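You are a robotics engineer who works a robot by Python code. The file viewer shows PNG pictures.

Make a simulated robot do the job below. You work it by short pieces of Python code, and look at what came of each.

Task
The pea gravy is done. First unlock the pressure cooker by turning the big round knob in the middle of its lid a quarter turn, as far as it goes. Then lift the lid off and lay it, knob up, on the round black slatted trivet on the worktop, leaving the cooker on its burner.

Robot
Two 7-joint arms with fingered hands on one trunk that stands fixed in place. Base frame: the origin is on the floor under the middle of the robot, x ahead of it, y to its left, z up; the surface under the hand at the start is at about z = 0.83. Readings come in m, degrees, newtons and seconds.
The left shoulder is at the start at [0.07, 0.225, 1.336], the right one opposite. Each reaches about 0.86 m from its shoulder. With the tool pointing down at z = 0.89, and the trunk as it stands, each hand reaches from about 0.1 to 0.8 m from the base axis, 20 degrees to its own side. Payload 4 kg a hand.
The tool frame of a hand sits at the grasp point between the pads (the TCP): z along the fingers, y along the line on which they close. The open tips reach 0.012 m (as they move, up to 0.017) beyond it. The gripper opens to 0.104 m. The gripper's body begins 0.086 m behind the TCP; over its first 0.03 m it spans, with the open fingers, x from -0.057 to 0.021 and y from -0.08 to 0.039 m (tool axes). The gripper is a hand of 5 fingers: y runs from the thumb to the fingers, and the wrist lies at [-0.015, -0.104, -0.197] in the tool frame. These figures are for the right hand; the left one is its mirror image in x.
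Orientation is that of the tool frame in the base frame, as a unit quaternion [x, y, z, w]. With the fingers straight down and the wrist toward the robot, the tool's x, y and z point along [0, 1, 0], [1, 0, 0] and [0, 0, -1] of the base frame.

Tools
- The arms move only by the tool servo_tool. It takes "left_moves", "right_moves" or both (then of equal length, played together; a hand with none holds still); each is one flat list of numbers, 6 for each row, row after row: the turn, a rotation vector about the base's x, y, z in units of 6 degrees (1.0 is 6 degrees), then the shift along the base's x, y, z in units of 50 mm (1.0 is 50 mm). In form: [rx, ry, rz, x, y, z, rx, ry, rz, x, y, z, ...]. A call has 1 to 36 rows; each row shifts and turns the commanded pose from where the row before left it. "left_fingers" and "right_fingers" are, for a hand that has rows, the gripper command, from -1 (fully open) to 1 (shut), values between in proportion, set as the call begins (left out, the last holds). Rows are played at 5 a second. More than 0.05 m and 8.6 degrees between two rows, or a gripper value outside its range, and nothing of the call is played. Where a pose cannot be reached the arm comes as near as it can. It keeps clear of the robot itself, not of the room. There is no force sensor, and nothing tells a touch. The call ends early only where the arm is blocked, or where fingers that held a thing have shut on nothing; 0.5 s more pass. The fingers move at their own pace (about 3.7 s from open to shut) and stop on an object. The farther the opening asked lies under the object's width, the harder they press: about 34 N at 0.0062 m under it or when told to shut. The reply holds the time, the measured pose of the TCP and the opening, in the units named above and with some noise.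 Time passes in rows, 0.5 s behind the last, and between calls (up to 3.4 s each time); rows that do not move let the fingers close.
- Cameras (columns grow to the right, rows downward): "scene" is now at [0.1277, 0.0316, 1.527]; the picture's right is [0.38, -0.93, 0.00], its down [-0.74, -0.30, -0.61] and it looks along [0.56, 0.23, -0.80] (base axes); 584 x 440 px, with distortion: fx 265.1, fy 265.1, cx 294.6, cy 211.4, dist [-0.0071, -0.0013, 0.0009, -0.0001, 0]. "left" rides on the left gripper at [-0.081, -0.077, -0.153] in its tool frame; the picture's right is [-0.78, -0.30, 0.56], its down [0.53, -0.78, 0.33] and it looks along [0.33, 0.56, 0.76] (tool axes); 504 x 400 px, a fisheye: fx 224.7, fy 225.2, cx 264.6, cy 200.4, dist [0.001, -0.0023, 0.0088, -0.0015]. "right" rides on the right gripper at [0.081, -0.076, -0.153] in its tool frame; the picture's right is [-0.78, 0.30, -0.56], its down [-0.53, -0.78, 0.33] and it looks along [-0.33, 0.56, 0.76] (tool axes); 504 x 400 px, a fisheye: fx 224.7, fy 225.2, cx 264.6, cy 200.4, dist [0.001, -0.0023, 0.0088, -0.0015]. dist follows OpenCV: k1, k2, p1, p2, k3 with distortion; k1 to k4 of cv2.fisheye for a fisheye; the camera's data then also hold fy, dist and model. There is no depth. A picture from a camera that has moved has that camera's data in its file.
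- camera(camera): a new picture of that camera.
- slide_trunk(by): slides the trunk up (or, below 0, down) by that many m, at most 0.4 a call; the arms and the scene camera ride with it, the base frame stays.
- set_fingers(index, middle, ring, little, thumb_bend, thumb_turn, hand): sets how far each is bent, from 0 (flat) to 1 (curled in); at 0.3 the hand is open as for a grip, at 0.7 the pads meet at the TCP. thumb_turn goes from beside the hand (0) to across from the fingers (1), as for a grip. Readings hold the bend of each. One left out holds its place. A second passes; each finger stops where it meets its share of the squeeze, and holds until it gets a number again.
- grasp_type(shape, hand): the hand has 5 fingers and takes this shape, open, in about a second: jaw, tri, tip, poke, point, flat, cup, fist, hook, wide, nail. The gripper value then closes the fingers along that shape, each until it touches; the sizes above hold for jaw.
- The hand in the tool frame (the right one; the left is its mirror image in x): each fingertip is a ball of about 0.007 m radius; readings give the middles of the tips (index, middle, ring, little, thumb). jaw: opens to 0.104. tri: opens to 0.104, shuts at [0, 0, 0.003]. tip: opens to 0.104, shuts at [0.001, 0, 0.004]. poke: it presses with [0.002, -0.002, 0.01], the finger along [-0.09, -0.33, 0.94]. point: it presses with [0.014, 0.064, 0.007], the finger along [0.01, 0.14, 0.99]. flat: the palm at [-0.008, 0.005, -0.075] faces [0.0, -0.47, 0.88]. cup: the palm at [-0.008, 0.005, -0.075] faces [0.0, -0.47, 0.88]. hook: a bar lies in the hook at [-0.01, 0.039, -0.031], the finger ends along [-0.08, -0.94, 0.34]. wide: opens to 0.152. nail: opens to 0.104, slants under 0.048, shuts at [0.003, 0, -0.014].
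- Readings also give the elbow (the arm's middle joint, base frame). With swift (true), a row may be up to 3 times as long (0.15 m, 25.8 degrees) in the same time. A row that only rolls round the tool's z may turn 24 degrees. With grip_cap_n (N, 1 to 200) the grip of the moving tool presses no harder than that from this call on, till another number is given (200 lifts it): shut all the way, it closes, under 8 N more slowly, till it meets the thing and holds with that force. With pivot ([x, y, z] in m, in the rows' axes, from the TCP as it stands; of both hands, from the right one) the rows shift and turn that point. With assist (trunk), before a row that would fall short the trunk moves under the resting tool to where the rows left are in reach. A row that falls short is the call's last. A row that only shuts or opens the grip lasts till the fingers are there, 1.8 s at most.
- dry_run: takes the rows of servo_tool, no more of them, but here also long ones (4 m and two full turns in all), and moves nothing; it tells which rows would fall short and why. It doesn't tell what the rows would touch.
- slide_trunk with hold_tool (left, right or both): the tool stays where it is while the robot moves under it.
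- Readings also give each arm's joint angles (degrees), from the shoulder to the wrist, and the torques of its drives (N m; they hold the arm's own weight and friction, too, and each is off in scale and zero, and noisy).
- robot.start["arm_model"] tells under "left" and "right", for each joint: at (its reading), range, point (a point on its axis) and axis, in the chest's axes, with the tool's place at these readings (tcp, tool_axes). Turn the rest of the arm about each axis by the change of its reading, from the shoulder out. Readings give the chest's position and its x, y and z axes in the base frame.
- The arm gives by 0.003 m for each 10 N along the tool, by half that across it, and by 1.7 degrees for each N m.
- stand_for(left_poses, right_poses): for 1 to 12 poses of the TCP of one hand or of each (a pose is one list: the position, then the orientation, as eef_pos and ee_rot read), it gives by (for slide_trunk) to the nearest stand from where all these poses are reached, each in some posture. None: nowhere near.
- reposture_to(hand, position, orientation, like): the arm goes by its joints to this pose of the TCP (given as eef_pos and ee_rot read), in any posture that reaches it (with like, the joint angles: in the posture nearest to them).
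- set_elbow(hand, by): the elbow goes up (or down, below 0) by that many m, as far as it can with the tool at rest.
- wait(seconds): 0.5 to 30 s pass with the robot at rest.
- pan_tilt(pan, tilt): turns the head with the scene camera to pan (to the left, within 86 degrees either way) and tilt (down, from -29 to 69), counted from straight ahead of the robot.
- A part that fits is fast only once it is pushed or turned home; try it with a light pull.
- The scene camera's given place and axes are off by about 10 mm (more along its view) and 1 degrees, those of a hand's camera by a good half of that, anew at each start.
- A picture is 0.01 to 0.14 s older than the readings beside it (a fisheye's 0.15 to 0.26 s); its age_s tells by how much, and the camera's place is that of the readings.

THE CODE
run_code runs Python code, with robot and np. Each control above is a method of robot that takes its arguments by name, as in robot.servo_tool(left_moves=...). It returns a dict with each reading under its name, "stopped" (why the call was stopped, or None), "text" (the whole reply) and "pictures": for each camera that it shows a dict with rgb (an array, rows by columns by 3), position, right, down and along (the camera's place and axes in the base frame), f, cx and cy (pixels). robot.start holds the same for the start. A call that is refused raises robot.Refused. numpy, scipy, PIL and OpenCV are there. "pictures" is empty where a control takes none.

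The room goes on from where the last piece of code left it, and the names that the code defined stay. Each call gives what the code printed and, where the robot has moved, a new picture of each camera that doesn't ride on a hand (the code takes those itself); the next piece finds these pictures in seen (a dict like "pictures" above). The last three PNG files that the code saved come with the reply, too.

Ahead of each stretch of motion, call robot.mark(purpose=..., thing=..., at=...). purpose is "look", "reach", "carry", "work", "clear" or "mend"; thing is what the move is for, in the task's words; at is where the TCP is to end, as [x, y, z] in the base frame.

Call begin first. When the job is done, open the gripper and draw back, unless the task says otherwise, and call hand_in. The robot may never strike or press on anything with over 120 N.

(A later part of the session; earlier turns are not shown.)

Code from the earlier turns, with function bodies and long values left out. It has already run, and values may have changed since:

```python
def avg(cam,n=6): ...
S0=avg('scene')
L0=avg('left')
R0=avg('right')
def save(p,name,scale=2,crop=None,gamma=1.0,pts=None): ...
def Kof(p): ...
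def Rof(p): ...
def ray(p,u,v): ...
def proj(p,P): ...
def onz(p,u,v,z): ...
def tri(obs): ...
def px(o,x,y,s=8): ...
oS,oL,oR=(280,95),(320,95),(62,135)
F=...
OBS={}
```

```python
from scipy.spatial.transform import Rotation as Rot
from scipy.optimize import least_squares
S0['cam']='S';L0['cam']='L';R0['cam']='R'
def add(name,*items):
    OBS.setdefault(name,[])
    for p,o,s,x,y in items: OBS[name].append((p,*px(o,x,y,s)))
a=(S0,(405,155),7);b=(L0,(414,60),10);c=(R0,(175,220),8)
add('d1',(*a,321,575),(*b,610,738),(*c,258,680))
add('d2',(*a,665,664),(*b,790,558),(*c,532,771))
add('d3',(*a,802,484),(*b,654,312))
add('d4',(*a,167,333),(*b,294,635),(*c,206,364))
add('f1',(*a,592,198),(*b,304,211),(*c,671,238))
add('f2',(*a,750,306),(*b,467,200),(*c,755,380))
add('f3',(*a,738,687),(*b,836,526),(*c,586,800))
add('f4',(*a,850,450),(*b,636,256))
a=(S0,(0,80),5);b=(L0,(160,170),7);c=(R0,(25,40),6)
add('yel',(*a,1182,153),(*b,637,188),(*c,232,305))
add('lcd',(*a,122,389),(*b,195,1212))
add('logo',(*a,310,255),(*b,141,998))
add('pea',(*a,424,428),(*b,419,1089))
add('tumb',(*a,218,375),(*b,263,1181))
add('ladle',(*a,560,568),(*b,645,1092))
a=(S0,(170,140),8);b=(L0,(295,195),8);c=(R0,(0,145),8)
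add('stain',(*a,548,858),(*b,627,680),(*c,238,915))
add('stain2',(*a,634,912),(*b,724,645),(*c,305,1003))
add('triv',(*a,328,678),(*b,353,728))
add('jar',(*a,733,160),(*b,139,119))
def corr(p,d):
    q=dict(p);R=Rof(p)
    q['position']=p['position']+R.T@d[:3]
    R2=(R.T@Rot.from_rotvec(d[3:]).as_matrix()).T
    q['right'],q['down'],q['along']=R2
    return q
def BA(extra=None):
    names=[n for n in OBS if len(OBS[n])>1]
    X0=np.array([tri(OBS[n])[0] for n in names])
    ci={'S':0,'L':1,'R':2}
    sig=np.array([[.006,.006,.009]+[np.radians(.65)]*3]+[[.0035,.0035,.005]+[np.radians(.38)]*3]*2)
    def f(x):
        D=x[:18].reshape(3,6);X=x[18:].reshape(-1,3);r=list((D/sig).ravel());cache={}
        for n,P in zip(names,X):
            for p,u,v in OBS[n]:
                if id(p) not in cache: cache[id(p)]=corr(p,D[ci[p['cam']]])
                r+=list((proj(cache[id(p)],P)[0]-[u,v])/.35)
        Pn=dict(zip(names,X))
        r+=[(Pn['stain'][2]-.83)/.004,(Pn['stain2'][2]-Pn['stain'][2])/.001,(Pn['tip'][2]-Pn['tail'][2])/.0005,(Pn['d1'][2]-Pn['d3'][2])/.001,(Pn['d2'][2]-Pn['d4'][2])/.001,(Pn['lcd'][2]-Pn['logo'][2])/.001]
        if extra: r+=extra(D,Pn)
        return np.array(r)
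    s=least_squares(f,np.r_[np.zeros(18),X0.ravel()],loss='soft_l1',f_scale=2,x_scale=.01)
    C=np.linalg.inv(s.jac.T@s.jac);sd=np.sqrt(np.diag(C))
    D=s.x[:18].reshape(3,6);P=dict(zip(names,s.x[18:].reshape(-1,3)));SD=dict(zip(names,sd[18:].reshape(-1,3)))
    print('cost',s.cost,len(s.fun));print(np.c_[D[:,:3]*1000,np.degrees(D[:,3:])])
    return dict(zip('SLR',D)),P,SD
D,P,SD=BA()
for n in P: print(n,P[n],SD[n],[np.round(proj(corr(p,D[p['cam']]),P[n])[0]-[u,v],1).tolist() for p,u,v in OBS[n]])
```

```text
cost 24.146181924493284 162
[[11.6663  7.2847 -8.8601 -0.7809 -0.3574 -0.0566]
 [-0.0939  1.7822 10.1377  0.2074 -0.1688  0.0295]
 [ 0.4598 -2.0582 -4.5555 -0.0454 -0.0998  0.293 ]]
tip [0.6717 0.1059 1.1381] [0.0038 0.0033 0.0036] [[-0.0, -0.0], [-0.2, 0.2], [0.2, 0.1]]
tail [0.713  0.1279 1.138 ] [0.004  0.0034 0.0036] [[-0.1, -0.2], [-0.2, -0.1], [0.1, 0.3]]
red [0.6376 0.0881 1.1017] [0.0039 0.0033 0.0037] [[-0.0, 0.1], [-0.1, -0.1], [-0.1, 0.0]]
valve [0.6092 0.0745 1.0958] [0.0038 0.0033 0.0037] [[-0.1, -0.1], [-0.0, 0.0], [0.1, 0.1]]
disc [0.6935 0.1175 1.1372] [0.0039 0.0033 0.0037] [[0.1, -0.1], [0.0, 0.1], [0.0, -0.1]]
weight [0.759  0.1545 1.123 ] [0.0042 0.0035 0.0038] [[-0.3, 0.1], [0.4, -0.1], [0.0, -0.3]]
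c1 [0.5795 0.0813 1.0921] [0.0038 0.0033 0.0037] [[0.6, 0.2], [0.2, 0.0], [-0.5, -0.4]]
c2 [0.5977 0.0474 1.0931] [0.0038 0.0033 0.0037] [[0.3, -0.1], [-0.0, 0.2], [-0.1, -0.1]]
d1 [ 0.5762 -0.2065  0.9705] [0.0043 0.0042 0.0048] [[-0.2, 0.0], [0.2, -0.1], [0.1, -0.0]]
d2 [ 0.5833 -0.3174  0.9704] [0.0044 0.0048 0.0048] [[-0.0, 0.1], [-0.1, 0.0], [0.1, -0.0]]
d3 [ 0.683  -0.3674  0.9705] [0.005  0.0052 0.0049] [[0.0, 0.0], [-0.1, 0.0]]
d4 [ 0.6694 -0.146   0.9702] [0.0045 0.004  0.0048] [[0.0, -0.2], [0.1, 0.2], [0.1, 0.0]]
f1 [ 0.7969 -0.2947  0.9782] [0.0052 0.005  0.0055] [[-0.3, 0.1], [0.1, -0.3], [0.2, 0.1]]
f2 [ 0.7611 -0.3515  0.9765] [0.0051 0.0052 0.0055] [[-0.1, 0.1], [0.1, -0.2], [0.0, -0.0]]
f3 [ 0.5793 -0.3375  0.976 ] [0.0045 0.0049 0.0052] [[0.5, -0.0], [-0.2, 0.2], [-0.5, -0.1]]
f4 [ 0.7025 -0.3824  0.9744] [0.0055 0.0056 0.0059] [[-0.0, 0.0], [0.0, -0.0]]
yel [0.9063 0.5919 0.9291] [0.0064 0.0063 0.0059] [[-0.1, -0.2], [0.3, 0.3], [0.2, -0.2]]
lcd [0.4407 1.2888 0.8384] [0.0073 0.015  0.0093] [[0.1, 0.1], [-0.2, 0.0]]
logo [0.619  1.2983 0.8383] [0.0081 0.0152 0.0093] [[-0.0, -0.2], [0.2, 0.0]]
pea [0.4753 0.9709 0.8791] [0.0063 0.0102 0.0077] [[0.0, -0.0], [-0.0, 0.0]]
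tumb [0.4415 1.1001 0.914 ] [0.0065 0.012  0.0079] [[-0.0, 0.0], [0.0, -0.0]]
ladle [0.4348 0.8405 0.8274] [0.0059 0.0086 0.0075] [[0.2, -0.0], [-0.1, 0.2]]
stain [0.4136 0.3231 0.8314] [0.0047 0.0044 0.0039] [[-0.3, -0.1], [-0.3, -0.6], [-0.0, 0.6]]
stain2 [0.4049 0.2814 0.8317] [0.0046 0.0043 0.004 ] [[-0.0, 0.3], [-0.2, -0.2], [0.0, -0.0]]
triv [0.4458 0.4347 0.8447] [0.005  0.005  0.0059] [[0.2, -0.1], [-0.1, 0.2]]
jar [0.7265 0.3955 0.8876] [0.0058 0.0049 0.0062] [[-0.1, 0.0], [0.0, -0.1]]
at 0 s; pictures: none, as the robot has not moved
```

```python
Sc,Lc,Rc=[corr(p,D[p['cam']]) for p in (S0,L0,R0)]
def circ(c,r,z,n=72):
    t=np.linspace(0,2*np.pi,n,endpoint=False);return np.c_[c[0]+r*np.cos(t),c[1]+r*np.sin(t),np.full(n,z)]
K=np.array([0.693,0.117])
pts=[circ(K,.031,1.137),circ(K,.036,1.132),circ(K,.036,1.115),circ(K,.125,1.07,160),circ(K,.044,1.098)]
save(Sc,'s0.png',8,(280,95,410,205),0.6,pts)
save(Lc,'l0.png',8,(320,95,430,205),0.6,pts)
save(Rc,'r0.png',8,(62,135,192,260),0.6,pts)
```

```text
at 0 s; pictures: s0.png, l0.png, r0.png
```

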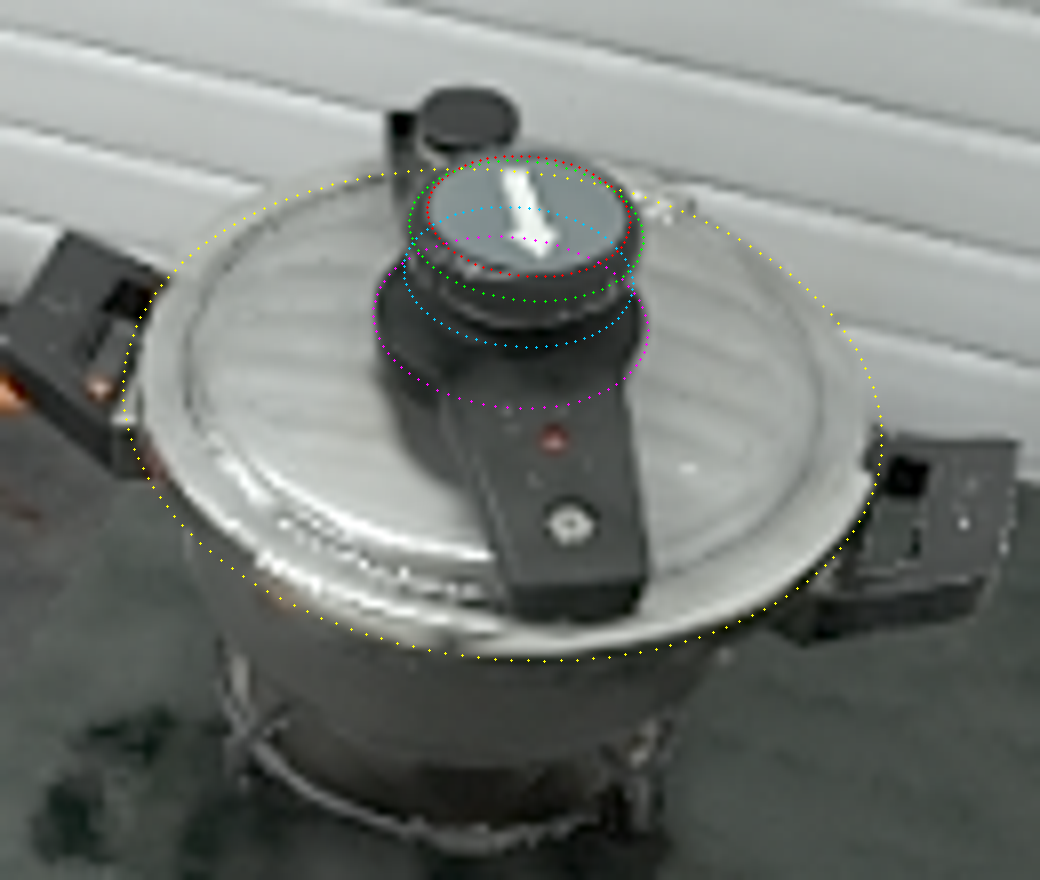

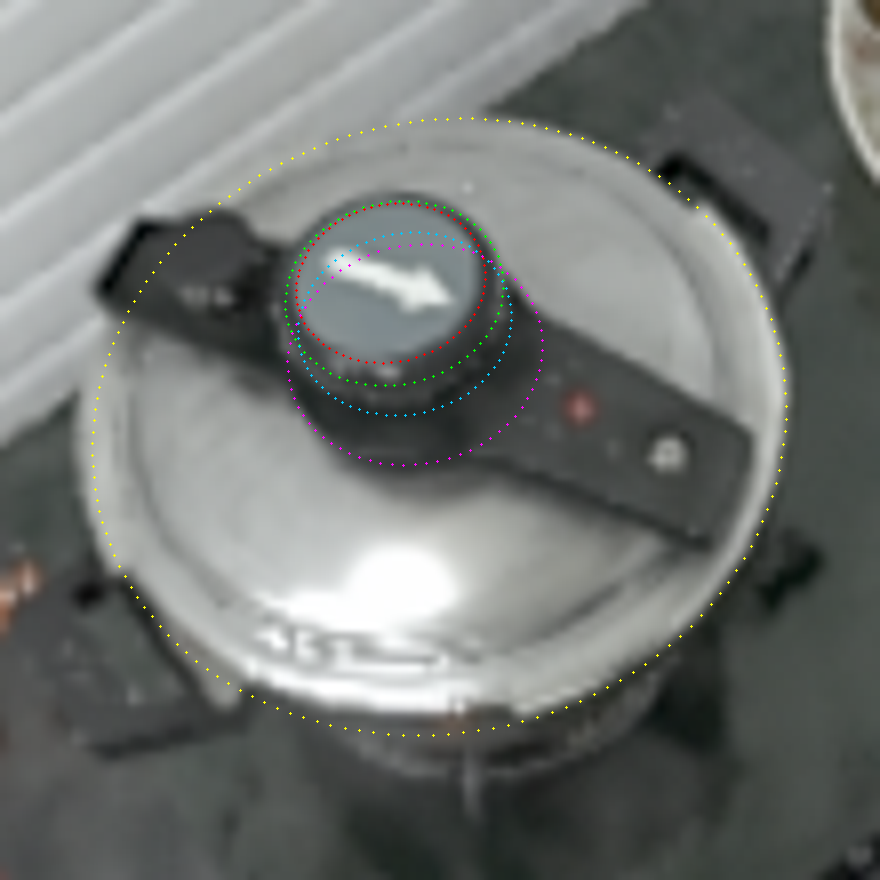

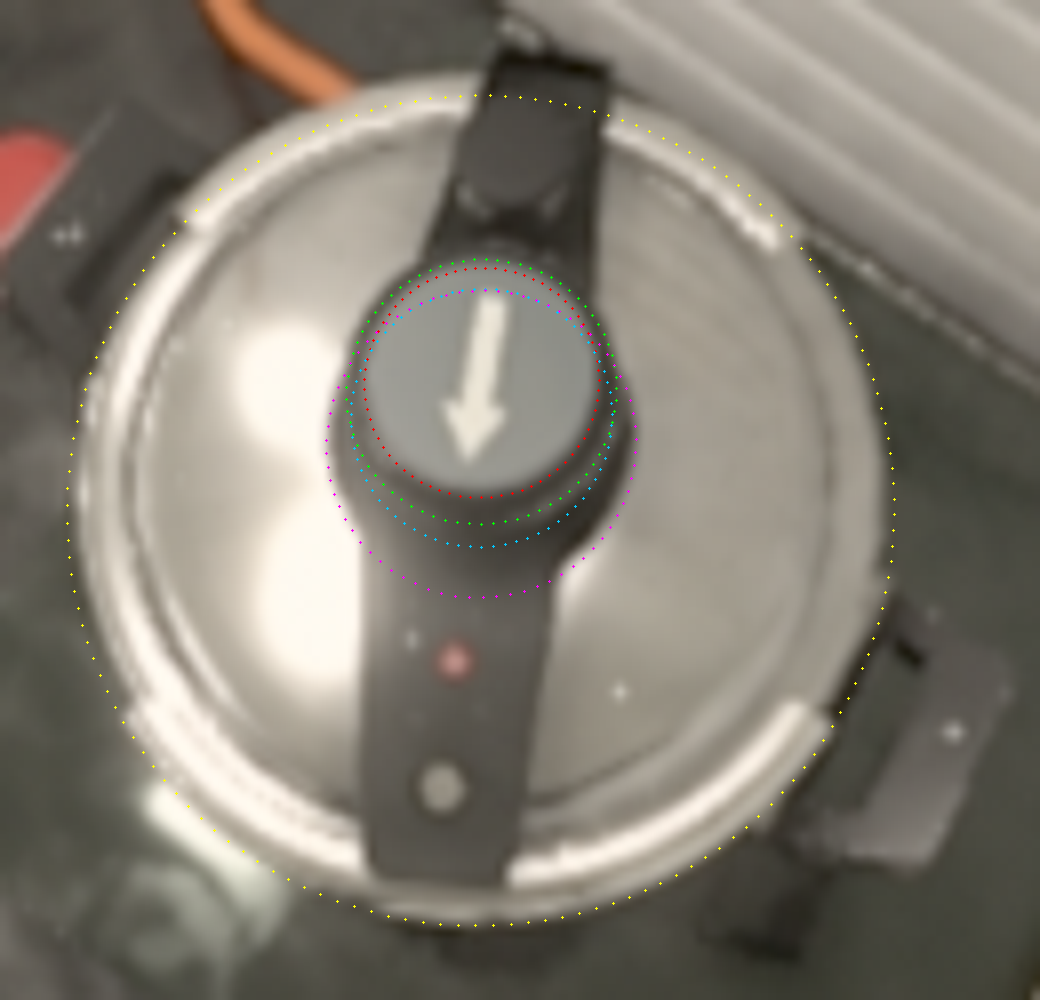

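```python
# trivet outline
tS=[(95,720),(120,625),(200,548),(300,499),(375,491),(470,517),(540,580),(562,655),(530,752),(450,825),(300,880),(200,866),(120,800)]
tL=[(152,745),(175,640),(250,560),(360,520),(460,547),(530,625),(555,720),(530,822),(450,908),(340,940),(240,912),(175,835)]
def fitc(Q):
    s=least_squares(lambda x:np.hypot(Q[:,0]-x[0],Q[:,1]-x[1])-x[2],[*Q[:,:2].mean(0),.05]);return s.x,np.std(s.fun)
print(fitc(np.array([onz(Sc,*px((170,140),*q),.845) for q in tS])),fitc(np.array([onz(Lc,*px((295,195),*q),.845) for q in tL])))
print('ladle end',tri([(Sc,*px((0,80),838,678,5)),(Lc,*px((160,170),1015,985,7))]))
print('spoon end',onz(Sc,*px((0,80),902,573,5),.835))
print('stove corner',tri([(Sc,*px((170,140),797,547)),(Lc,*px((295,195),600,348)),(Rc,*px((0,145),410,735))]))
print('edge',onz(Lc,*px((295,195),600,880),.83),onz(Lc,*px((295,195),350,992),.83))
def Rtool(th):
    t=np.radians(th);y=np.array([np.cos(t),np.sin(t),0]);z=np.array([0,0,-1.]);return Rot.from_matrix(np.c_[np.cross(y,z),y,z])
def row(dth,dp): return [0,0,dth/6,*(np.array(dp)/.05)]
p0=np.array(robot.start['left_eef_pos']);G=np.array([.694,.118,1.128]);T=np.array([.445,.434,.92])
for th0 in (-70,-60,-50,-40):
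    rows=row(th0,G+[0,0,.07]-p0)+row(0,[0,0,-.07])+row(45,[0,0,0])+row(48,[0,0,0])+row(0,[0,0,.07])+row(0,[T[0]-G[0],T[1]-G[1],-.05])+row(0,[0,0,T[2]-G[2]-.02])
    print(th0,robot.dry_run(left_moves=rows)['text'])
```

```text
(array([0.4474, 0.4358, 0.0897]), np.float64(0.001056579576260074)) (array([0.4464, 0.437 , 0.0895]), np.float64(0.0007279558562871056))
ladle end (array([0.4175, 0.5772, 0.8546]), [array([-0.7,  0.1]), array([ 0.2, -0.5])])
spoon end [0.5166 0.6081 0.835 ]
stove corner (array([0.5197, 0.2638, 0.9208]), [array([-0.6,  0.4]), array([ 0.8, -0.6]), array([-0.3, -0.9])])
edge [0.3411 0.3679 0.83  ] [0.3424 0.4842 0.83  ]
-70 left hand would fall short: row 1, 2, 3, 4, 5, 6 (row 1: joint 1, 2 at its end (1 is at the shoulder); short by 0.066 m and 11.0 degrees; another posture of the arm reaches the last pose; with assist the robot looks for a place from which the rows are in reach)
left fingertips at the last pose, as now bent (base frame): [[0.501, 0.451, 0.917], [0.495, 0.467, 0.916], [0.489, 0.483, 0.92], [0.48, 0.496, 0.939], [0.391, 0.411, 0.918]]
-60 left hand would fall short: row 1, 2, 3, 4, 5, 6 (row 1: joint 1, 2 at its end (1 is at the shoulder); short by 0.057 m and 8.0 degrees; another posture of the arm reaches the last pose; with assist the robot looks for a place from which the rows are in reach)
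left fingertips at the last pose, as now bent (base frame): [[0.497, 0.461, 0.917], [0.488, 0.475, 0.916], [0.48, 0.49, 0.92], [0.469, 0.501, 0.939], [0.395, 0.402, 0.918]]
-50 left hand would fall short: row 1, 2, 3, 4, 5, 6 (row 1: joint 1, 2 at its end (1 is at the shoulder); short by 0.049 m and 6.0 degrees; another posture of the arm reaches the last pose; with assist the robot looks for a place from which the rows are in reach)
left fingertips at the last pose, as now bent (base frame): [[0.491, 0.469, 0.917], [0.48, 0.482, 0.916], [0.47, 0.495, 0.92], [0.457, 0.504, 0.939], [0.402, 0.394, 0.918]]
-40 left hand would fall short: row 1, 2, 3, 4, 5, 6, 7 (row 1: joint 1, 2 at its end (1 is at the shoulder); short by 0.045 m and 4.0 degrees; another posture of the arm reaches the last pose; with assist the robot looks for a place from which the rows are in reach)
left fingertips at the last pose, as now bent (base frame): [[0.485, 0.477, 0.917], [0.472, 0.488, 0.916], [0.459, 0.499, 0.92], [0.445, 0.505, 0.939], [0.409, 0.387, 0.918]]
at 0 s; pictures: scene
```

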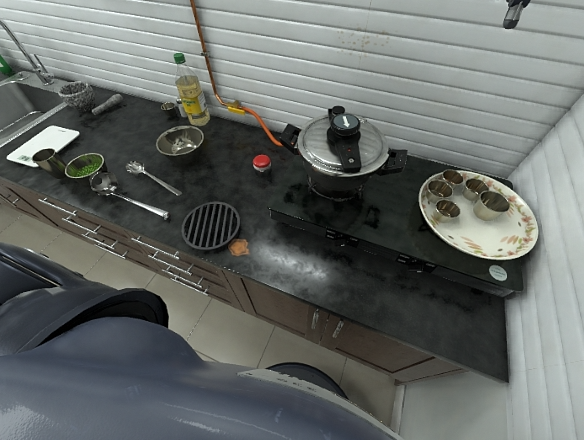

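```python
AM=robot.start['arm_model'];CH=np.array([0,0,1.336])
def fk(q,side='left',full=False):
    m=AM[side];R=np.eye(3);t=np.zeros(3);pts=[];axs=[]
    for i in range(7):
        a=np.array(m['axis'][i]);a/=np.linalg.norm(a);p=np.array(m['point'][i])
        pts.append(R@p+t+CH);axs.append(R@a)
        Ri=Rot.from_rotvec(a*np.radians(q[i]-m['at'][i])).as_matrix()
        t=R@(p-Ri@p)+t;R=R@Ri
    pos=R@np.array(m['tcp'])+t+CH;Rt=R@np.array(m['tool_axes']).T
    return (pos,Rt,np.array(pts),np.array(axs)) if full else (pos,Rt)
lo,hi=np.array(AM['left']['range']).T
def ik(pos,Rt,q0,side='left',w=1e-4):
    def f(q):
        p,R=fk(q,side);return np.r_[(p-pos)*10,Rot.from_matrix(R@Rt.as_matrix().T).as_rotvec()*2,(q-q0)*w]
    s=least_squares(f,np.clip(q0,lo+1,hi-1),bounds=(lo,hi));return s.x,np.linalg.norm(s.fun[:6])
q0=np.array(robot.start['left_joint angles'])
print(fk(q0,full=True)[2])
rng=np.random.default_rng(0)
for th in (-75,-60,-45,-10,30,45,60):
    sols=[]
    for k in range(25):
        q,e=ik(G,Rtool(th),rng.uniform(lo,hi),w=1e-6)
        sols.append((e,q))
    sols.sort(key=lambda s:s[0])
    print(th,'best',sols[0][0])
    for e,q in sols[:8]:
        if e<.005: print('   ',np.round(q),fk(q,full=True)[2][3])
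```

```text
[[0.0698 0.1548 1.3361]
 [0.0698 0.2248 1.3361]
 [0.069  0.307  1.3913]
 [0.0828 0.4919 1.5306]
 [0.1617 0.4509 1.5789]
 [0.3208 0.3341 1.6528]
 [0.354  0.3342 1.6089]]
-75 best 8.927157455566437e-09
    [ 106.   11. -147.   42.    2.   58.  101.] [0.3878 0.2784 1.4095]
    [ 72.  12. -34.  42.  70. -87. -58.] [0.3849 0.2806 1.2528]
    [ 100.  -17.  124.   42.  -83.  -82. -100.] [0.3868 0.1422 1.3817]
    [ 106.  -12.  147.   42. -104.  -74. -100.] [0.3873 0.1686 1.4094]
    [ 82.  19. -70.  42. 102. -75. -57.] [0.3859 0.3147 1.2991]
    [ 69.   5. -15.  42.  51. -94. -61.] [0.3846 0.2504 1.2381]
    [ 104.   13. -139.   42.   -8.   59.  104.] [0.3876 0.2888 1.4011]
    [ 75.  14. -45.  42.  79. -84. -57.] [0.3852 0.2934 1.2641]
-60 best 2.7453634118736524e-09
    [ 77.  23. -62.  55. -93.  70. 145.] [0.3741 0.3384 1.2738]
    [  62.   -5.    9.   55. -158.   98.  126.] [0.3706 0.1971 1.2015]
    [ 92.  26. -98.  56. 117. -55. -38.] [0.3755 0.3505 1.346 ]
    [ 71. -21.  46.  55. 164.  99. 107.] [0.3702 0.1201 1.2459]
    [ 79.  24. -68.  56.  92. -67. -35.] [0.3743 0.3434 1.2854]
    [107. -21. 134.  55.  93.  70.  84.] [0.3734 0.1209 1.416 ]
    [ 86.  26. -83.  56. 105. -61. -36.] [0.375  0.3506 1.3164]
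    [ 73. -23.  53.  55. 157.  98. 104.] [0.3703 0.1106 1.2586]
-45 best 5.44986217216246e-09
    [113. -23. 142.  65.  90.  57.  92.] [0.3597 0.1073 1.4433]
    [ 112.   19. -139.   65.  -30.   32.  149.] [0.3682 0.322  1.4403]
    [ 62.  14. -29.  65.  50. -83. -21.] [0.3624 0.2948 1.1989]
    [  70.   23.  -52.   65. -111.   71.  166.] [0.3652 0.341  1.2434]
    [113. -23. 142.  65.  90.  57.  92.] [0.3597 0.1071 1.4432]
    [ 69.  23. -50.  65.  67. -72. -15.] [0.3649 0.3373 1.238 ]
    [ 58.  -5.   4.  65.  19. -94. -38.] [0.3581 0.196  1.1766]
    [ 62.  15. -31.  65.  52. -82. -21.] [0.3626 0.2985 1.2012]
-10 best 5.3370066216056504e-09
    [ 54. -23.  18.  76. 159.  88. 161.] [0.3287 0.1019 1.1711]
    [  64.   19.  -46.   76. -142.   81. -153.] [0.3604 0.3208 1.2108]
    [ 119.   13. -147.   76.  -74.   26. -132.] [0.3612 0.2871 1.4796]
    [ 66.  21. -50.  76.  40. -79.  29.] [0.3617 0.329  1.2208]
    [ 102.   26. -113.   76.   77.  -48.   49.] [0.3687 0.3537 1.3943]
    [ 71.  24. -59.  76.  47. -75.  33.] [0.3643 0.3444 1.245 ]
    [ 104.   26. -115.   76. -101.   47. -130.] [0.3686 0.3511 1.4006]
    [ 111.   21. -129.   76.  -92.   39. -129.] [0.3665 0.3311 1.4363]
30 best 4.051030158970436e-09
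    [ 54. -23.   6.  70. -41. -91.  27.] [0.3269 0.0979 1.1713]
    [  55.   -7.  -18.   70.  164.   99. -138.] [0.3496 0.1797 1.1656]
    [  53.  -16.   -4.   70.  149.   95. -147.] [0.3364 0.1326 1.1636]
    [  61.    5.  -37.   70.    5. -100.   56.] [0.3666 0.2394 1.1909]
    [ 54. -23.   6.  70. -41. -91.  27.] [0.3269 0.0979 1.1713]
    [ 110.   11. -129.   70.   82.  -63.   93.] [0.3808 0.2723 1.438 ]
    [  57.   -2.  -25.   70.   -8. -100.   47.] [0.3561 0.2031 1.172 ]
    [ 66.  10. -48.  70.  16. -99.  63.] [0.3745 0.2662 1.2144]
45 best 3.911268628748024e-09
    [  60.   -6.  -24.   63.  164.  104. -121.] [0.3617 0.1809 1.187 ]
    [ 57. -23.   4.  63. -47. -95.  44.] [0.3353 0.0973 1.1857]
    [  92.   13.  -96.   63. -123.   90.  -84.] [0.3959 0.2793 1.3447]
    [ 57. -23.   4.  63. -47. -95.  44.] [0.3353 0.0973 1.1857]
    [ 115.   -2. -147.   63.  -76.   61.  -79.] [0.3748 0.2048 1.4624]
    [ 57. -23.   4.  63. -47. -95.  44.] [0.3353 0.0973 1.1857]
    [  78.   11.  -70.   63.   34. -100.   86.] [0.3916 0.2705 1.2754]
    [ 101.   11. -113.   63. -108.   81.  -79.] [0.3931 0.2677 1.3907]
60 best 2.3540718523510215e-09
    [ 93.   7. -98.  53.  61. -96. 106.] [0.3997 0.2437 1.3482]
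    [  62.  -23.    4.   53.  -52. -100.   60.] [0.3474 0.0973 1.2094]
    [  62.  -23.    4.   53.  128.  100. -120.] [0.3474 0.0973 1.2095]
    [  62.  -23.    4.   53.  -52. -100.   60.] [0.3474 0.0973 1.2094]
    [  85.    7.  -82.   53.   46. -102.  101.] [0.3991 0.2438 1.3122]
    [ 89.   7. -90.  53.  53. -99. 103.] [0.3998 0.245  1.3287]
    [ 102.    3. -121.   53.   83.  -85.  109.] [0.3947 0.2261 1.3977]
    [  79.    5.  -67.   53. -150.  106.  -85.] [0.3952 0.2343 1.2782]
at 0 s; pictures: none, as the robot has not moved
```

```python
th0=-58
pre=G+[0,0,.085]
for seed in ([92,26,-98,56,117,-55,-38],[85,24,-75,56,100,-67,-35],[100,26,-110,56,125,-55,-38]):
    q1,e=ik(pre,Rtool(th0),np.array(seed,float));print(np.round(q1),e)
    for s in np.linspace(0,1,11):
        p,R,pts,_=fk(q0+(q1-q0)*s,full=True)
        print('  ',round(s,1),p,R[:,2],'elb',pts[3],'wr',pts[5], round(np.linalg.norm(np.cross(p-p0,(pre-p0)/np.linalg.norm(pre-p0))),3))
print(fk(robot.start['right_joint angles'],'right',True)[2])
```

```text
[100.  25. -97.  55. 118. -61. -33.] 3.360084680009108e-06
   0.0 [0.4253 0.3194 1.4556] [ 0.0001  0.0008 -1.    ] elb [0.0828 0.4919 1.5306] wr [0.3208 0.3341 1.6528] 0.0
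   0.1 [0.4312 0.3935 1.4428] [ 0.0412 -0.1751 -0.9837] elb [0.0611 0.5228 1.4791] wr [0.318  0.4366 1.6309] 0.071
   0.2 [0.4425 0.4462 1.4063] [ 0.0698 -0.3388 -0.9383] elb [0.0582 0.5439 1.4223] wr [0.3239 0.5196 1.5813] 0.135
   0.3 [0.4657 0.4693 1.3552] [ 0.0715 -0.4762 -0.8764] elb [0.0746 0.554  1.3671] wr [0.3473 0.5724 1.5146] 0.184
   0.4 [0.5012 0.4594 1.301 ] [ 0.0398 -0.5755 -0.8169] elb [0.1085 0.5528 1.3205] wr [0.3904 0.5893 1.4456] 0.21
   0.5 [0.5439 0.419  1.2542] [-0.0207 -0.6266 -0.7791] elb [0.1556 0.5405 1.288 ] wr [0.4481 0.5704 1.3882] 0.207
   0.6 [0.586  0.3562 1.2205] [-0.0943 -0.6212 -0.778 ] elb [0.21   0.5177 1.2736] wr [0.5107 0.5212 1.3515] 0.179
   0.7 [0.6214 0.2829 1.2006] [-0.1559 -0.5534 -0.8182] elb [0.2649 0.4855 1.2786] wr [0.5677 0.4507 1.3384] 0.135
   0.8 [0.6485 0.2121 1.1926] [-0.1757 -0.4218 -0.8895] elb [0.3137 0.4454 1.3018] wr [0.6117 0.3699 1.3468] 0.086
   0.9 [0.6708 0.155  1.1955] [-0.1278 -0.2322 -0.9642] elb [0.3508 0.3992 1.3402] wr [0.6394 0.2888 1.372 ] 0.041
   1.0 [0.694 0.118 1.213] [ 0. -0. -1.] elb [0.3719 0.3485 1.3886] wr [0.6513 0.2145 1.4103] 0.0
[ 91.  25. -75.  55.  99. -70. -30.] 2.6027772600549656e-06
   0.0 [0.4253 0.3194 1.4556] [ 0.0001  0.0008 -1.    ] elb [0.0828 0.4919 1.5306] wr [0.3208 0.3341 1.6528] 0.0
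   0.1 [0.432  0.3955 1.448 ] [ 0.0561 -0.1456 -0.9878] elb [0.0632 0.5227 1.4795] wr [0.3159 0.4323 1.6357] 0.071
   0.2 [0.4423 0.4535 1.4158] [ 0.093  -0.2813 -0.9551] elb [0.0605 0.5437 1.4232] wr [0.3192 0.5139 1.5926] 0.137
   0.3 [0.463  0.4848 1.3669] [ 0.1017 -0.3985 -0.9115] elb [0.0756 0.5539 1.3678] wr [0.3386 0.5697 1.5324] 0.191
   0.4 [0.496  0.485  1.3122] [ 0.0785 -0.4881 -0.8692] elb [0.1069 0.553  1.3194] wr [0.377  0.5936 1.4674] 0.225
   0.5 [0.538  0.4545 1.2624] [ 0.0274 -0.5396 -0.8415] elb [0.1511 0.5409 1.2831] wr [0.4313 0.5841 1.4103] 0.232
   0.6 [0.5823 0.3989 1.2249] [-0.0392 -0.5426 -0.8391] elb [0.2034 0.5183 1.2626] wr [0.4935 0.5437 1.3705] 0.212
   0.7 [0.6222 0.3271 1.2024] [-0.1    -0.489  -0.8666] elb [0.2578 0.4859 1.2598] wr [0.554  0.4782 1.3527] 0.17
   0.8 [0.6536 0.2501 1.1941] [-0.1287 -0.3756 -0.9178] elb [0.3083 0.4453 1.2742] wr [0.6038 0.3959 1.3564] 0.115
   0.9 [0.6764 0.178  1.1978] [-0.1004 -0.2077 -0.973 ] elb [0.3497 0.3979 1.3037] wr [0.6369 0.3054 1.3775] 0.056
   1.0 [0.694 0.118 1.213] [ 0. -0. -1.] elb [0.3775 0.3456 1.3443] wr [0.6513 0.2145 1.4103] 0.0
[ 105.   25. -107.   55.  128.  -58.  -36.] 2.2521167579325804e-06
   0.0 [0.4253 0.3194 1.4556] [ 0.0001  0.0008 -1.    ] elb [0.0828 0.4919 1.5306] wr [0.3208 0.3341 1.6528] 0.0
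   0.1 [0.4306 0.3925 1.44  ] [ 0.0331 -0.1904 -0.9811] elb [0.0603 0.5232 1.4783] wr [0.319  0.4391 1.6282] 0.071
   0.2 [0.4424 0.4423 1.4012] [ 0.0568 -0.3686 -0.9279] elb [0.0575 0.5443 1.4206] wr [0.3263 0.5227 1.5748] 0.134
   0.3 [0.4668 0.4608 1.3489] [ 0.0537 -0.5158 -0.855 ] elb [0.0751 0.5542 1.3651] wr [0.3521 0.5737 1.5044] 0.18
   0.4 [0.5034 0.4454 1.2951] [ 0.0162 -0.6189 -0.7853] elb [0.1108 0.5525 1.319 ] wr [0.3977 0.5863 1.433 ] 0.202
   0.5 [0.5461 0.3995 1.2498] [-0.0504 -0.6687 -0.7418] elb [0.1598 0.5394 1.2884] wr [0.4571 0.562  1.3753] 0.194
   0.6 [0.5866 0.3329 1.2178] [-0.1283 -0.6583 -0.7417] elb [0.2155 0.5157 1.2771] wr [0.5196 0.5078 1.3401] 0.162
   0.7 [0.6195 0.259  1.1986] [-0.1901 -0.5835 -0.7896] elb [0.2707 0.4827 1.2861] wr [0.5745 0.435  1.3292] 0.118
   0.8 [0.6445 0.1918 1.1902] [-0.2044 -0.4434 -0.8727] elb [0.3182 0.442  1.314 ] wr [0.6154 0.3555 1.3399] 0.074
   0.9 [0.6672 0.143  1.1928] [-0.1445 -0.2438 -0.959 ] elb [0.3524 0.3953 1.3567] wr [0.6405 0.2799 1.3678] 0.038
   1.0 [0.694 0.118 1.213] [ 0. -0. -1.] elb [0.3693 0.3447 1.4088] wr [0.6513 0.2145 1.4103] 0.0
[[ 0.0698 -0.1552  1.3361]
 [ 0.0698 -0.2252  1.3361]
 [ 0.1363 -0.2579  1.4017]
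 [ 0.3009 -0.3166  1.554 ]
 [ 0.3742 -0.2524  1.5813]
 [ 0.508  -0.0924  1.6116]
 [ 0.5411 -0.0924  1.5676]]
at 0 s; pictures: none, as the robot has not moved
```

```python
def show(r):
    R=Rot.from_quat(r['left_ee_rot']).as_matrix()
    print('t',r['t'],'stop',r['stopped'],'pos',r['left_eef_pos'],'yaw %.1f'%np.degrees(np.arctan2(R[1,1],R[0,1])),'z',R[:,2],'w',r['left_gripper_width'])
    print(' q',r['left_joint angles'],'tau',r['left_joint torques']);print(' bend',r['left_bend'],r['left_fingertips'],'chest',r['chest position'])
robot.mark(purpose='reach',thing='knob of the pressure cooker lid',at=G.tolist())
r=robot.reposture_to(hand='left',position=pre.tolist(),orientation=Rtool(th0).as_quat().tolist(),like=[106,25,-110,55,131,-57,-37])
show(r);r_pre=r
L1=avg('left');L1['cam']='L';R1=avg('right');R1['cam']='R'
pts=[circ(G,.031,1.137),circ(G,.036,1.118)]
save(corr(L1,D['L']),'l1.png',2,None,0.7,pts)
save(corr(R1,D['R']),'r1.png',2,None,0.7,pts)
```

```text
t 4.6 stop None pos [0.6937, 0.1168, 1.2138] yaw -58.0 z [-0.0014 -0.0025 -1.    ] w 0.1038
 q [103.5, 24.8, -103.7, 54.8, 124.8, -58.9, -35.0] tau [20.31, 0.37, 6.85, -2.05, 0.3, 0.8, 0.21]
 bend [0.3, 0.3, 0.3, 0.3, 0.3, 0.97] [[-0.0054, 0.0575, 0.0024], [0.0107, 0.0593, 0.0041], [0.0287, 0.0598, 0.0004], [0.043, 0.0572, -0.0184], [-0.0003, -0.059, 0.0023]] chest [-0.0005, -0.0001, 1.3357]
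at 5 s; pictures: scene, l1.png, r1.png
```

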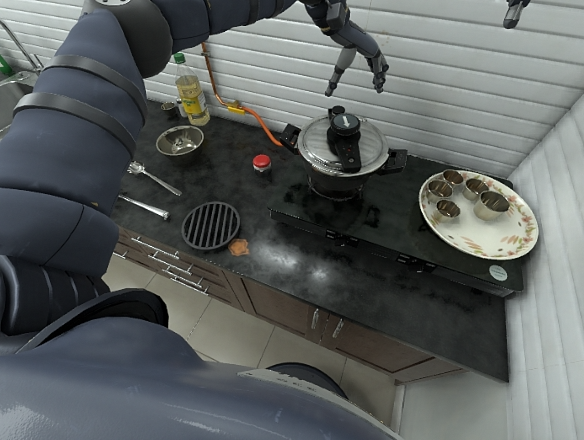

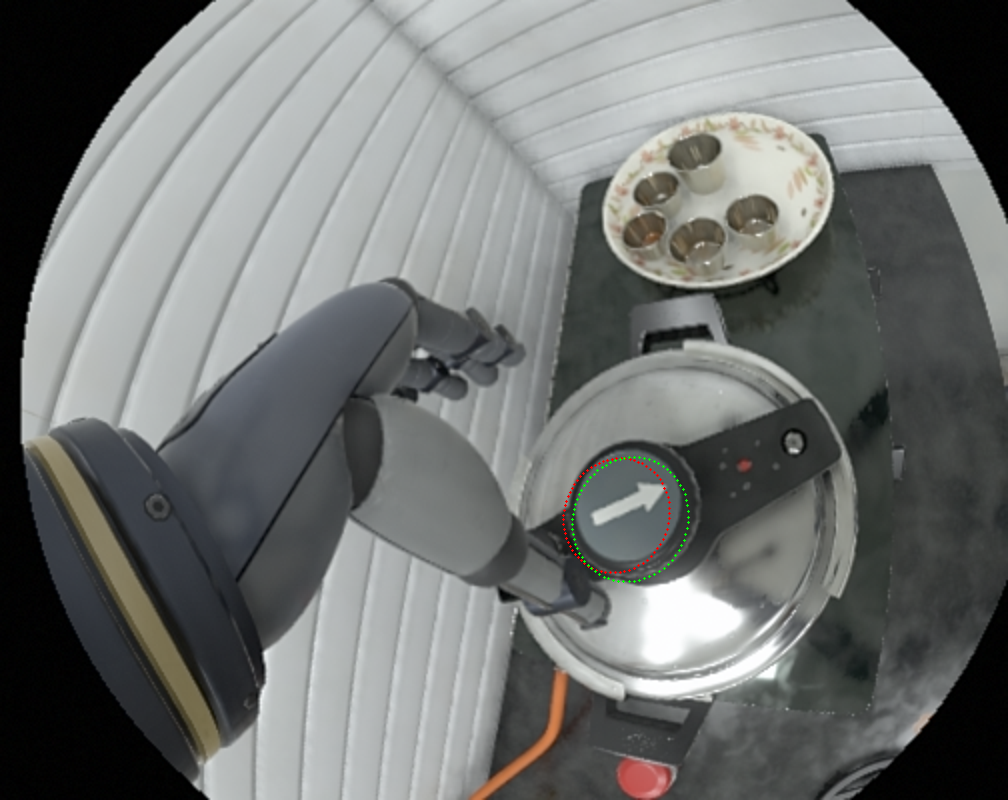

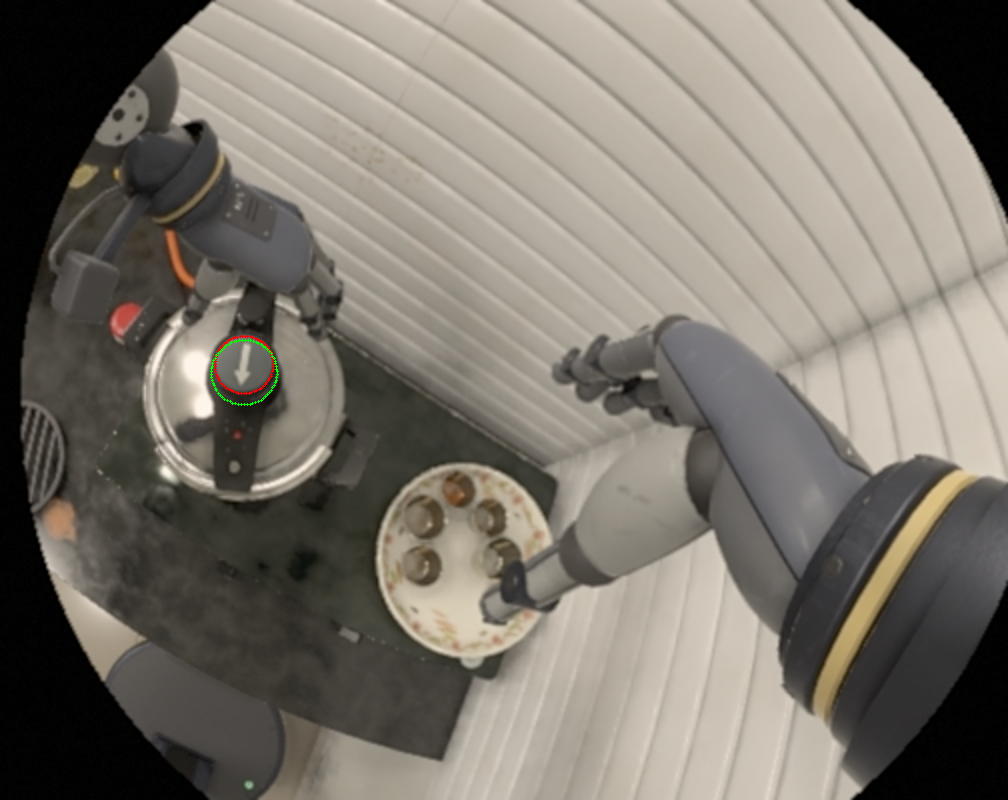

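```python
S1=avg('scene');S1['cam']='S'
save(L1,'l1.png',6,(250,160,440,400),0.6)
save(L1,'l1b.png',8,(290,45,430,155),0.7)
def tips(r):
    return np.array(r['left_eef_pos'])+Rot.from_quat(r['left_ee_rot']).apply(np.array(r['left_fingertips']))
save(corr(S1,D['S']),'s1.png',10,(305,30,405,150),0.6,[tips(r)])
```

```text
at 5 s; pictures: l1.png, l1b.png, s1.png
```

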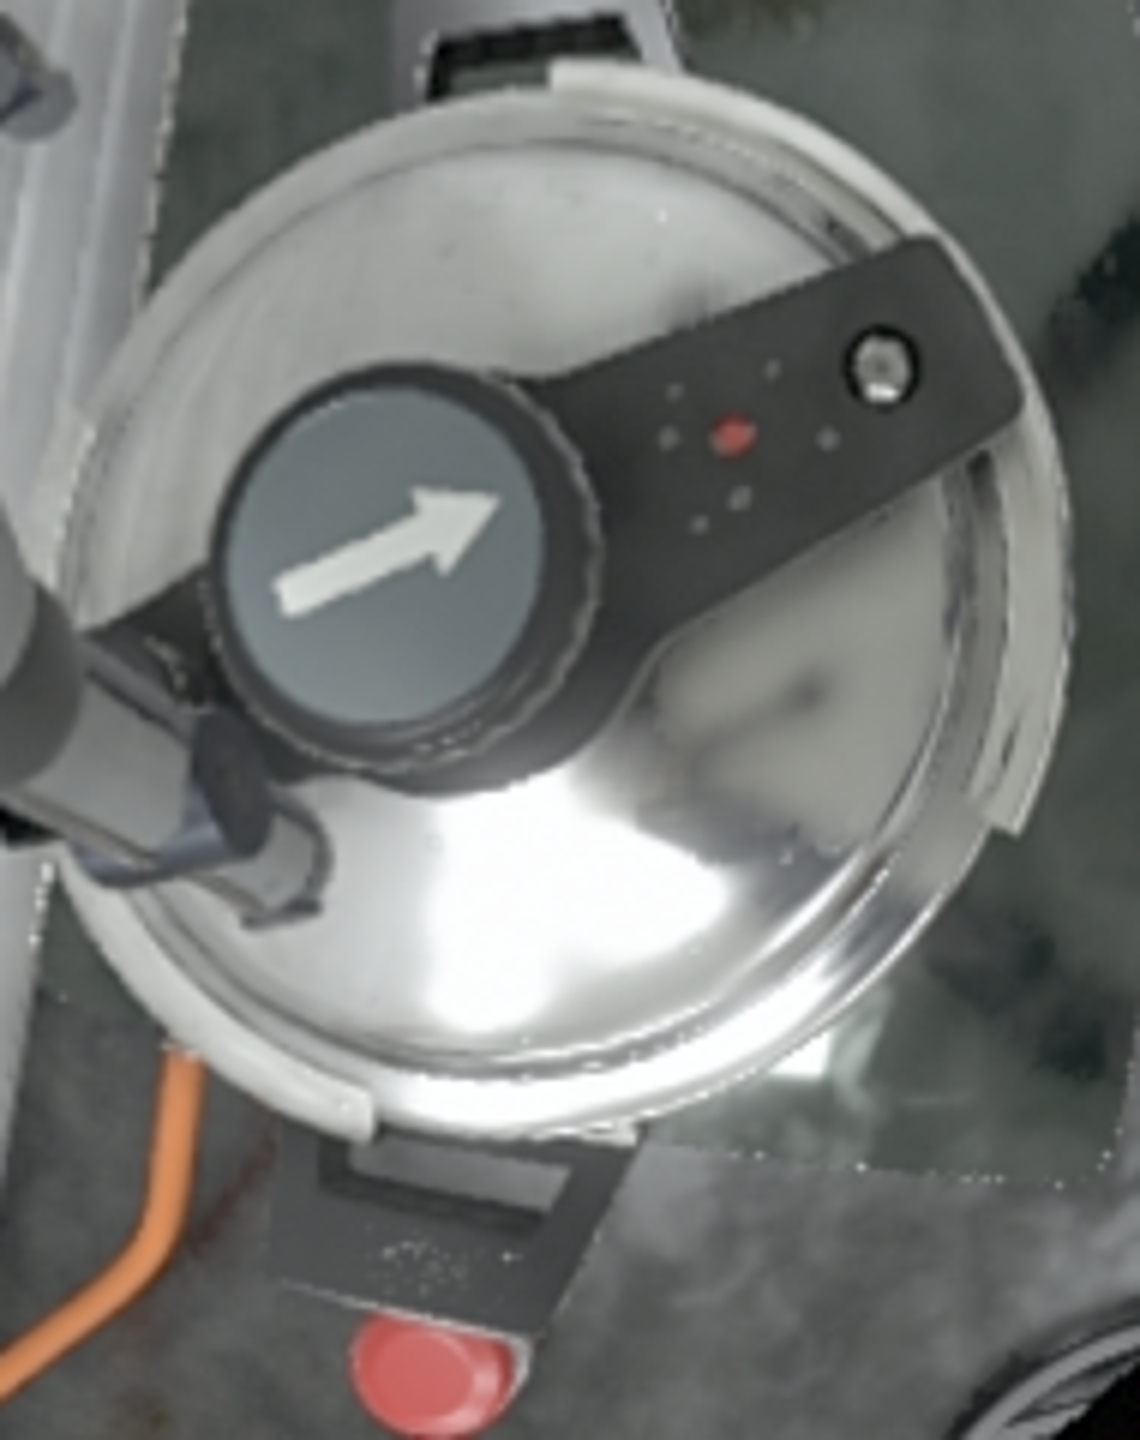

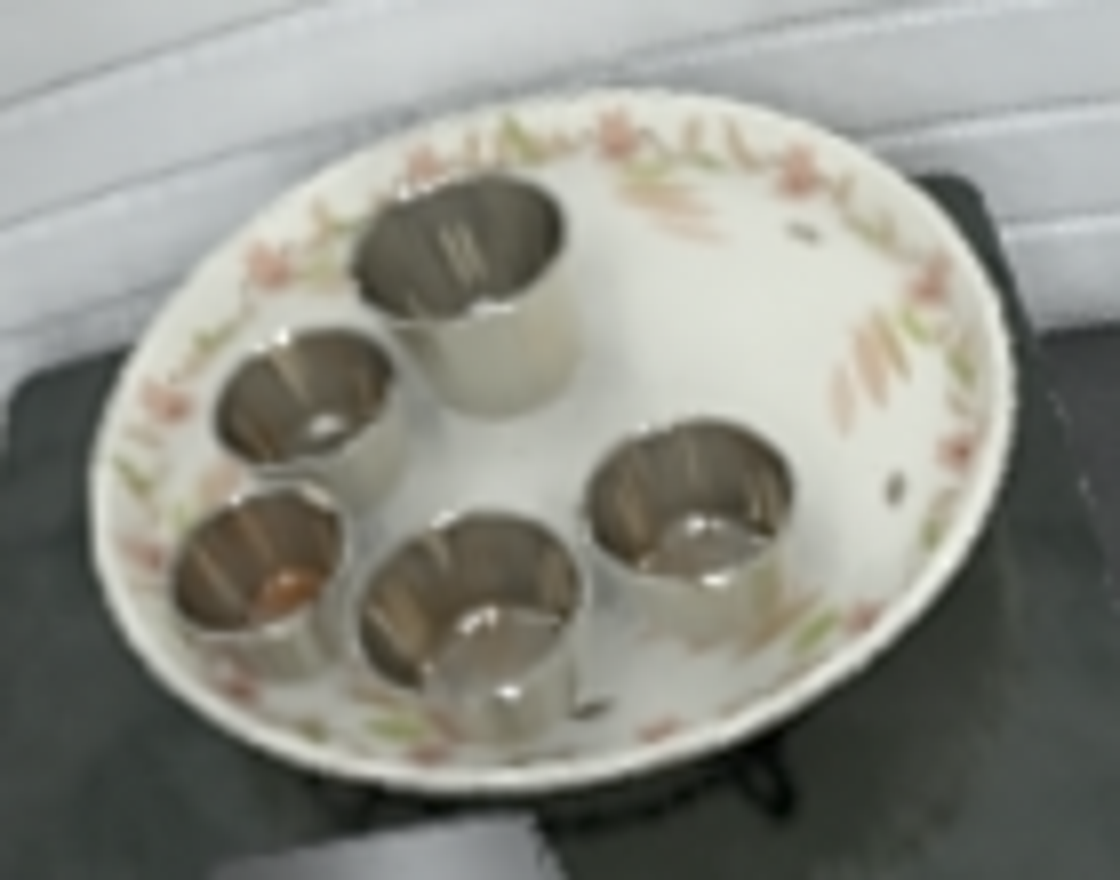

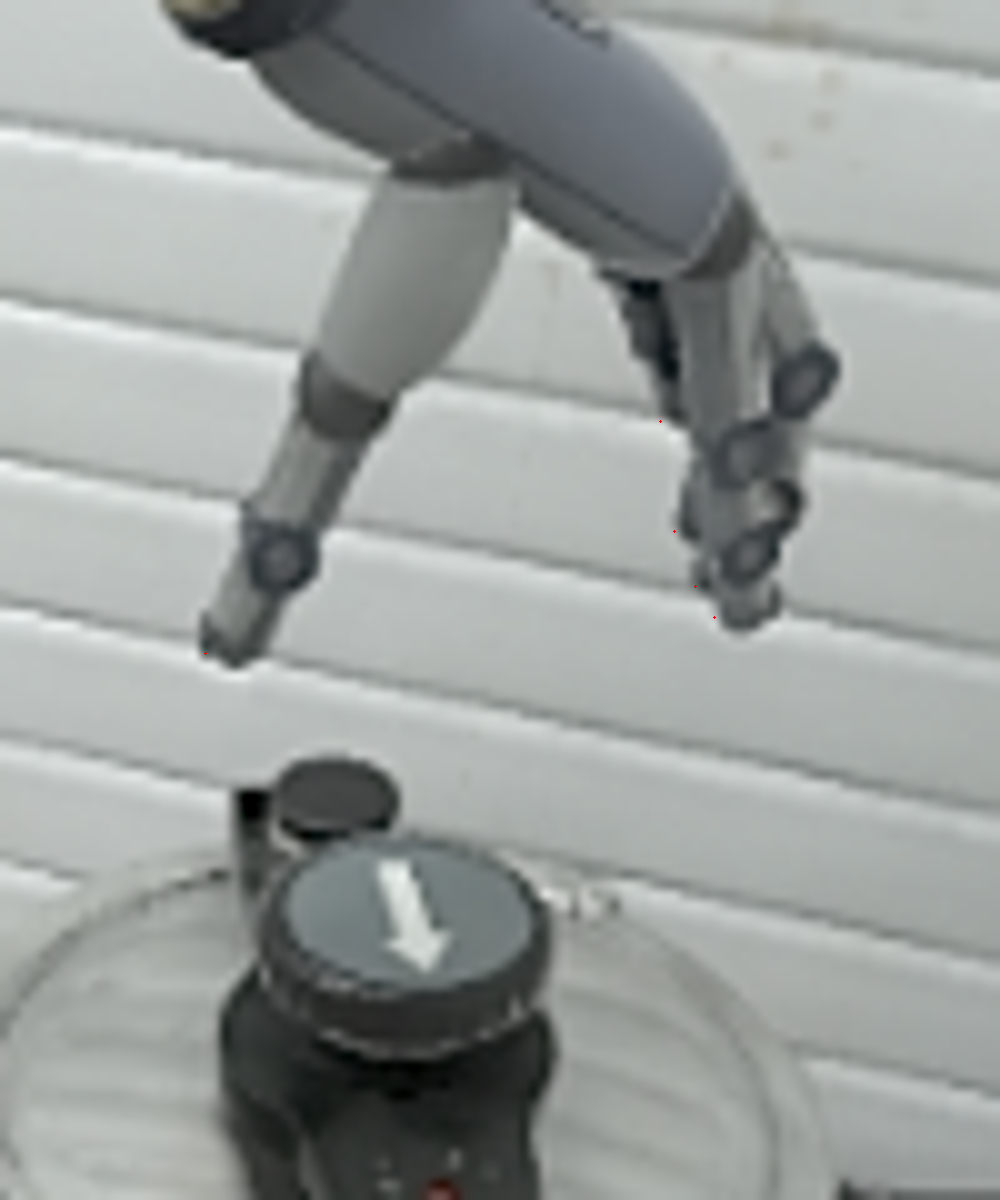

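```python
a=(L1,(250,160),6);b=(L1,(290,45),8)
add('tip',(*a,502,497));add('tail',(*a,279,601));add('red',(*a,733,436));add('valve',(*a,881,367));add('disc',(*a,384,555));add('jar',(*a,425,1372))
add('d1',(*b,895,488));add('d2',(*b,803,233));add('d4',(*b,590,712));add('f1',(*b,168,404));add('f2',(*b,268,268));add('f3',(*b,797,175))
Tp=tips(r_pre)
KN=[(S1,Tp[4],px((305,30),232,638,10)),(S1,Tp[0],px((305,30),745,604,10))]
def extra(D,Pn):
    o=[]
    for p,X,uv in KN: o+=list((proj(corr(p,D['SLR'.index(p['cam'])]),X)[0]-uv)/.5)
    return o
D,P,SD=BA(extra)
for n in P: print(n,P[n],SD[n],[np.round(proj(corr(p,D[p['cam']]),P[n])[0]-[u,v],1).tolist() for p,u,v in OBS[n]])
C=lambda p:corr(p,D[p['cam']])
k=P['disc'];pts=[Tp,circ(k,.031,k[2]),circ(k,.036,k[2]-.018)]
save(C(L1),'l1.png',6,(200,140,370,330),0.6,pts)
save(C(R1),'r1.png',10,(80,120,185,215),0.6,pts)
save(C(S1),'s1.png',10,(305,60,405,160),0.5,pts)
```

```text
cost 37.93094941493911 190
[[  6.3264  10.9935 -15.3023  -1.0059  -0.3838  -0.3046]
 [ -2.0196   9.2676   6.5744  -0.0133  -0.0134  -0.2234]
 [ -2.9399   0.238  -10.6731   0.0792  -0.1349  -0.1695]]
tip [0.665  0.1099 1.137 ] [0.0017 0.0008 0.0017] [[-0.2, -0.1], [-0.3, 0.2], [0.0, -0.0], [0.0, -0.2]]
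tail [0.7055 0.1314 1.137 ] [0.0019 0.0009 0.0017] [[-0.1, -0.1], [0.2, 0.0], [0.0, 0.7], [-0.3, 0.1]]
red [0.6307 0.0913 1.1005] [0.0015 0.0008 0.0018] [[0.0, 0.1], [-0.0, -0.1], [-0.1, 0.1], [-0.0, 0.0]]
valve [0.602  0.0771 1.0952] [0.0013 0.0007 0.0018] [[0.1, -0.2], [0.2, -0.1], [0.1, 0.2], [-0.0, 0.2]]
disc [0.6862 0.1213 1.1363] [0.0018 0.0009 0.0019] [[0.0, -0.1], [0.2, 0.2], [-0.1, 0.1], [-0.2, -0.0]]
weight [0.7523 0.1588 1.1216] [0.0023 0.0012 0.0021] [[-0.3, 0.0], [0.4, -0.1], [0.1, -0.2]]
c1 [0.5725 0.0841 1.0909] [0.0015 0.0009 0.0021] [[0.6, 0.2], [0.2, 0.1], [-0.5, -0.5]]
c2 [0.5909 0.0501 1.0918] [0.0015 0.0008 0.002 ] [[0.3, -0.1], [0.0, 0.3], [-0.1, -0.1]]
d1 [ 0.5715 -0.2067  0.9677] [0.0012 0.0015 0.002 ] [[-0.1, -0.0], [0.1, -0.2], [0.1, -0.1], [0.2, 0.0]]
d2 [ 0.5795 -0.319   0.9671] [0.0014 0.002  0.0019] [[0.0, 0.1], [-0.3, -0.0], [0.1, -0.1], [0.1, 0.0]]
d3 [ 0.6797 -0.3686  0.9678] [0.0022 0.0025 0.0022] [[0.0, 0.1], [-0.2, 0.0]]
d4 [ 0.665  -0.145   0.9669] [0.0014 0.0014 0.002 ] [[-0.0, -0.1], [-0.1, 0.2], [0.1, -0.0], [0.1, -0.1]]
f1 [ 0.7956 -0.2952  0.9734] [0.0022 0.0024 0.0025] [[-0.5, 0.3], [-0.2, -0.3], [0.2, 0.1], [-0.0, -0.2]]
f2 [ 0.7599 -0.3529  0.9725] [0.0021 0.0026 0.0024] [[-0.2, 0.1], [-0.2, -0.4], [0.2, -0.1], [0.3, -0.0]]
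f3 [ 0.5758 -0.3396  0.9732] [0.0014 0.0022 0.0022] [[0.7, -0.1], [-0.4, -0.0], [-0.3, -0.2], [0.4, 0.2]]
f4 [ 0.6987 -0.383   0.9726] [0.0033 0.0035 0.0038] [[-0.0, 0.0], [0.0, -0.1]]
yel [0.8957 0.5967 0.9269] [0.0046 0.0037 0.0048] [[-0.2, -0.3], [0.3, 0.3], [0.3, -0.0]]
lcd [0.4266 1.2941 0.8336] [0.0047 0.0123 0.0083] [[0.1, 0.2], [-0.2, 0.0]]
logo [0.6052 1.3035 0.8335] [0.0059 0.0125 0.0083] [[-0.1, -0.2], [0.2, 0.0]]
pea [0.4629 0.9758 0.8751] [0.004  0.0079 0.0068] [[0.0, -0.0], [-0.0, 0.0]]
tumb [0.4285 1.1052 0.91  ] [0.0041 0.0098 0.007 ] [[-0.0, 0.0], [0.0, -0.0]]
ladle [0.4227 0.8448 0.8237] [0.0035 0.0062 0.0067] [[0.2, -0.0], [-0.1, 0.3]]
stain [0.4036 0.3252 0.8292] [0.0018 0.0013 0.0028] [[-0.2, -0.1], [-0.2, -0.6], [-0.2, 0.5]]
stain2 [0.3951 0.2832 0.8294] [0.0017 0.0011 0.0029] [[0.1, 0.3], [-0.1, -0.1], [-0.1, -0.1]]
triv [0.4357 0.4378 0.8417] [0.0024 0.0022 0.0049] [[0.3, -0.1], [-0.1, 0.3]]
jar [0.7177 0.4001 0.8851] [0.0023 0.0019 0.0032] [[-0.2, -0.1], [-0.1, -0.1], [0.1, -0.2]]
at 5 s; pictures: l1.png, r1.png, s1.png
```

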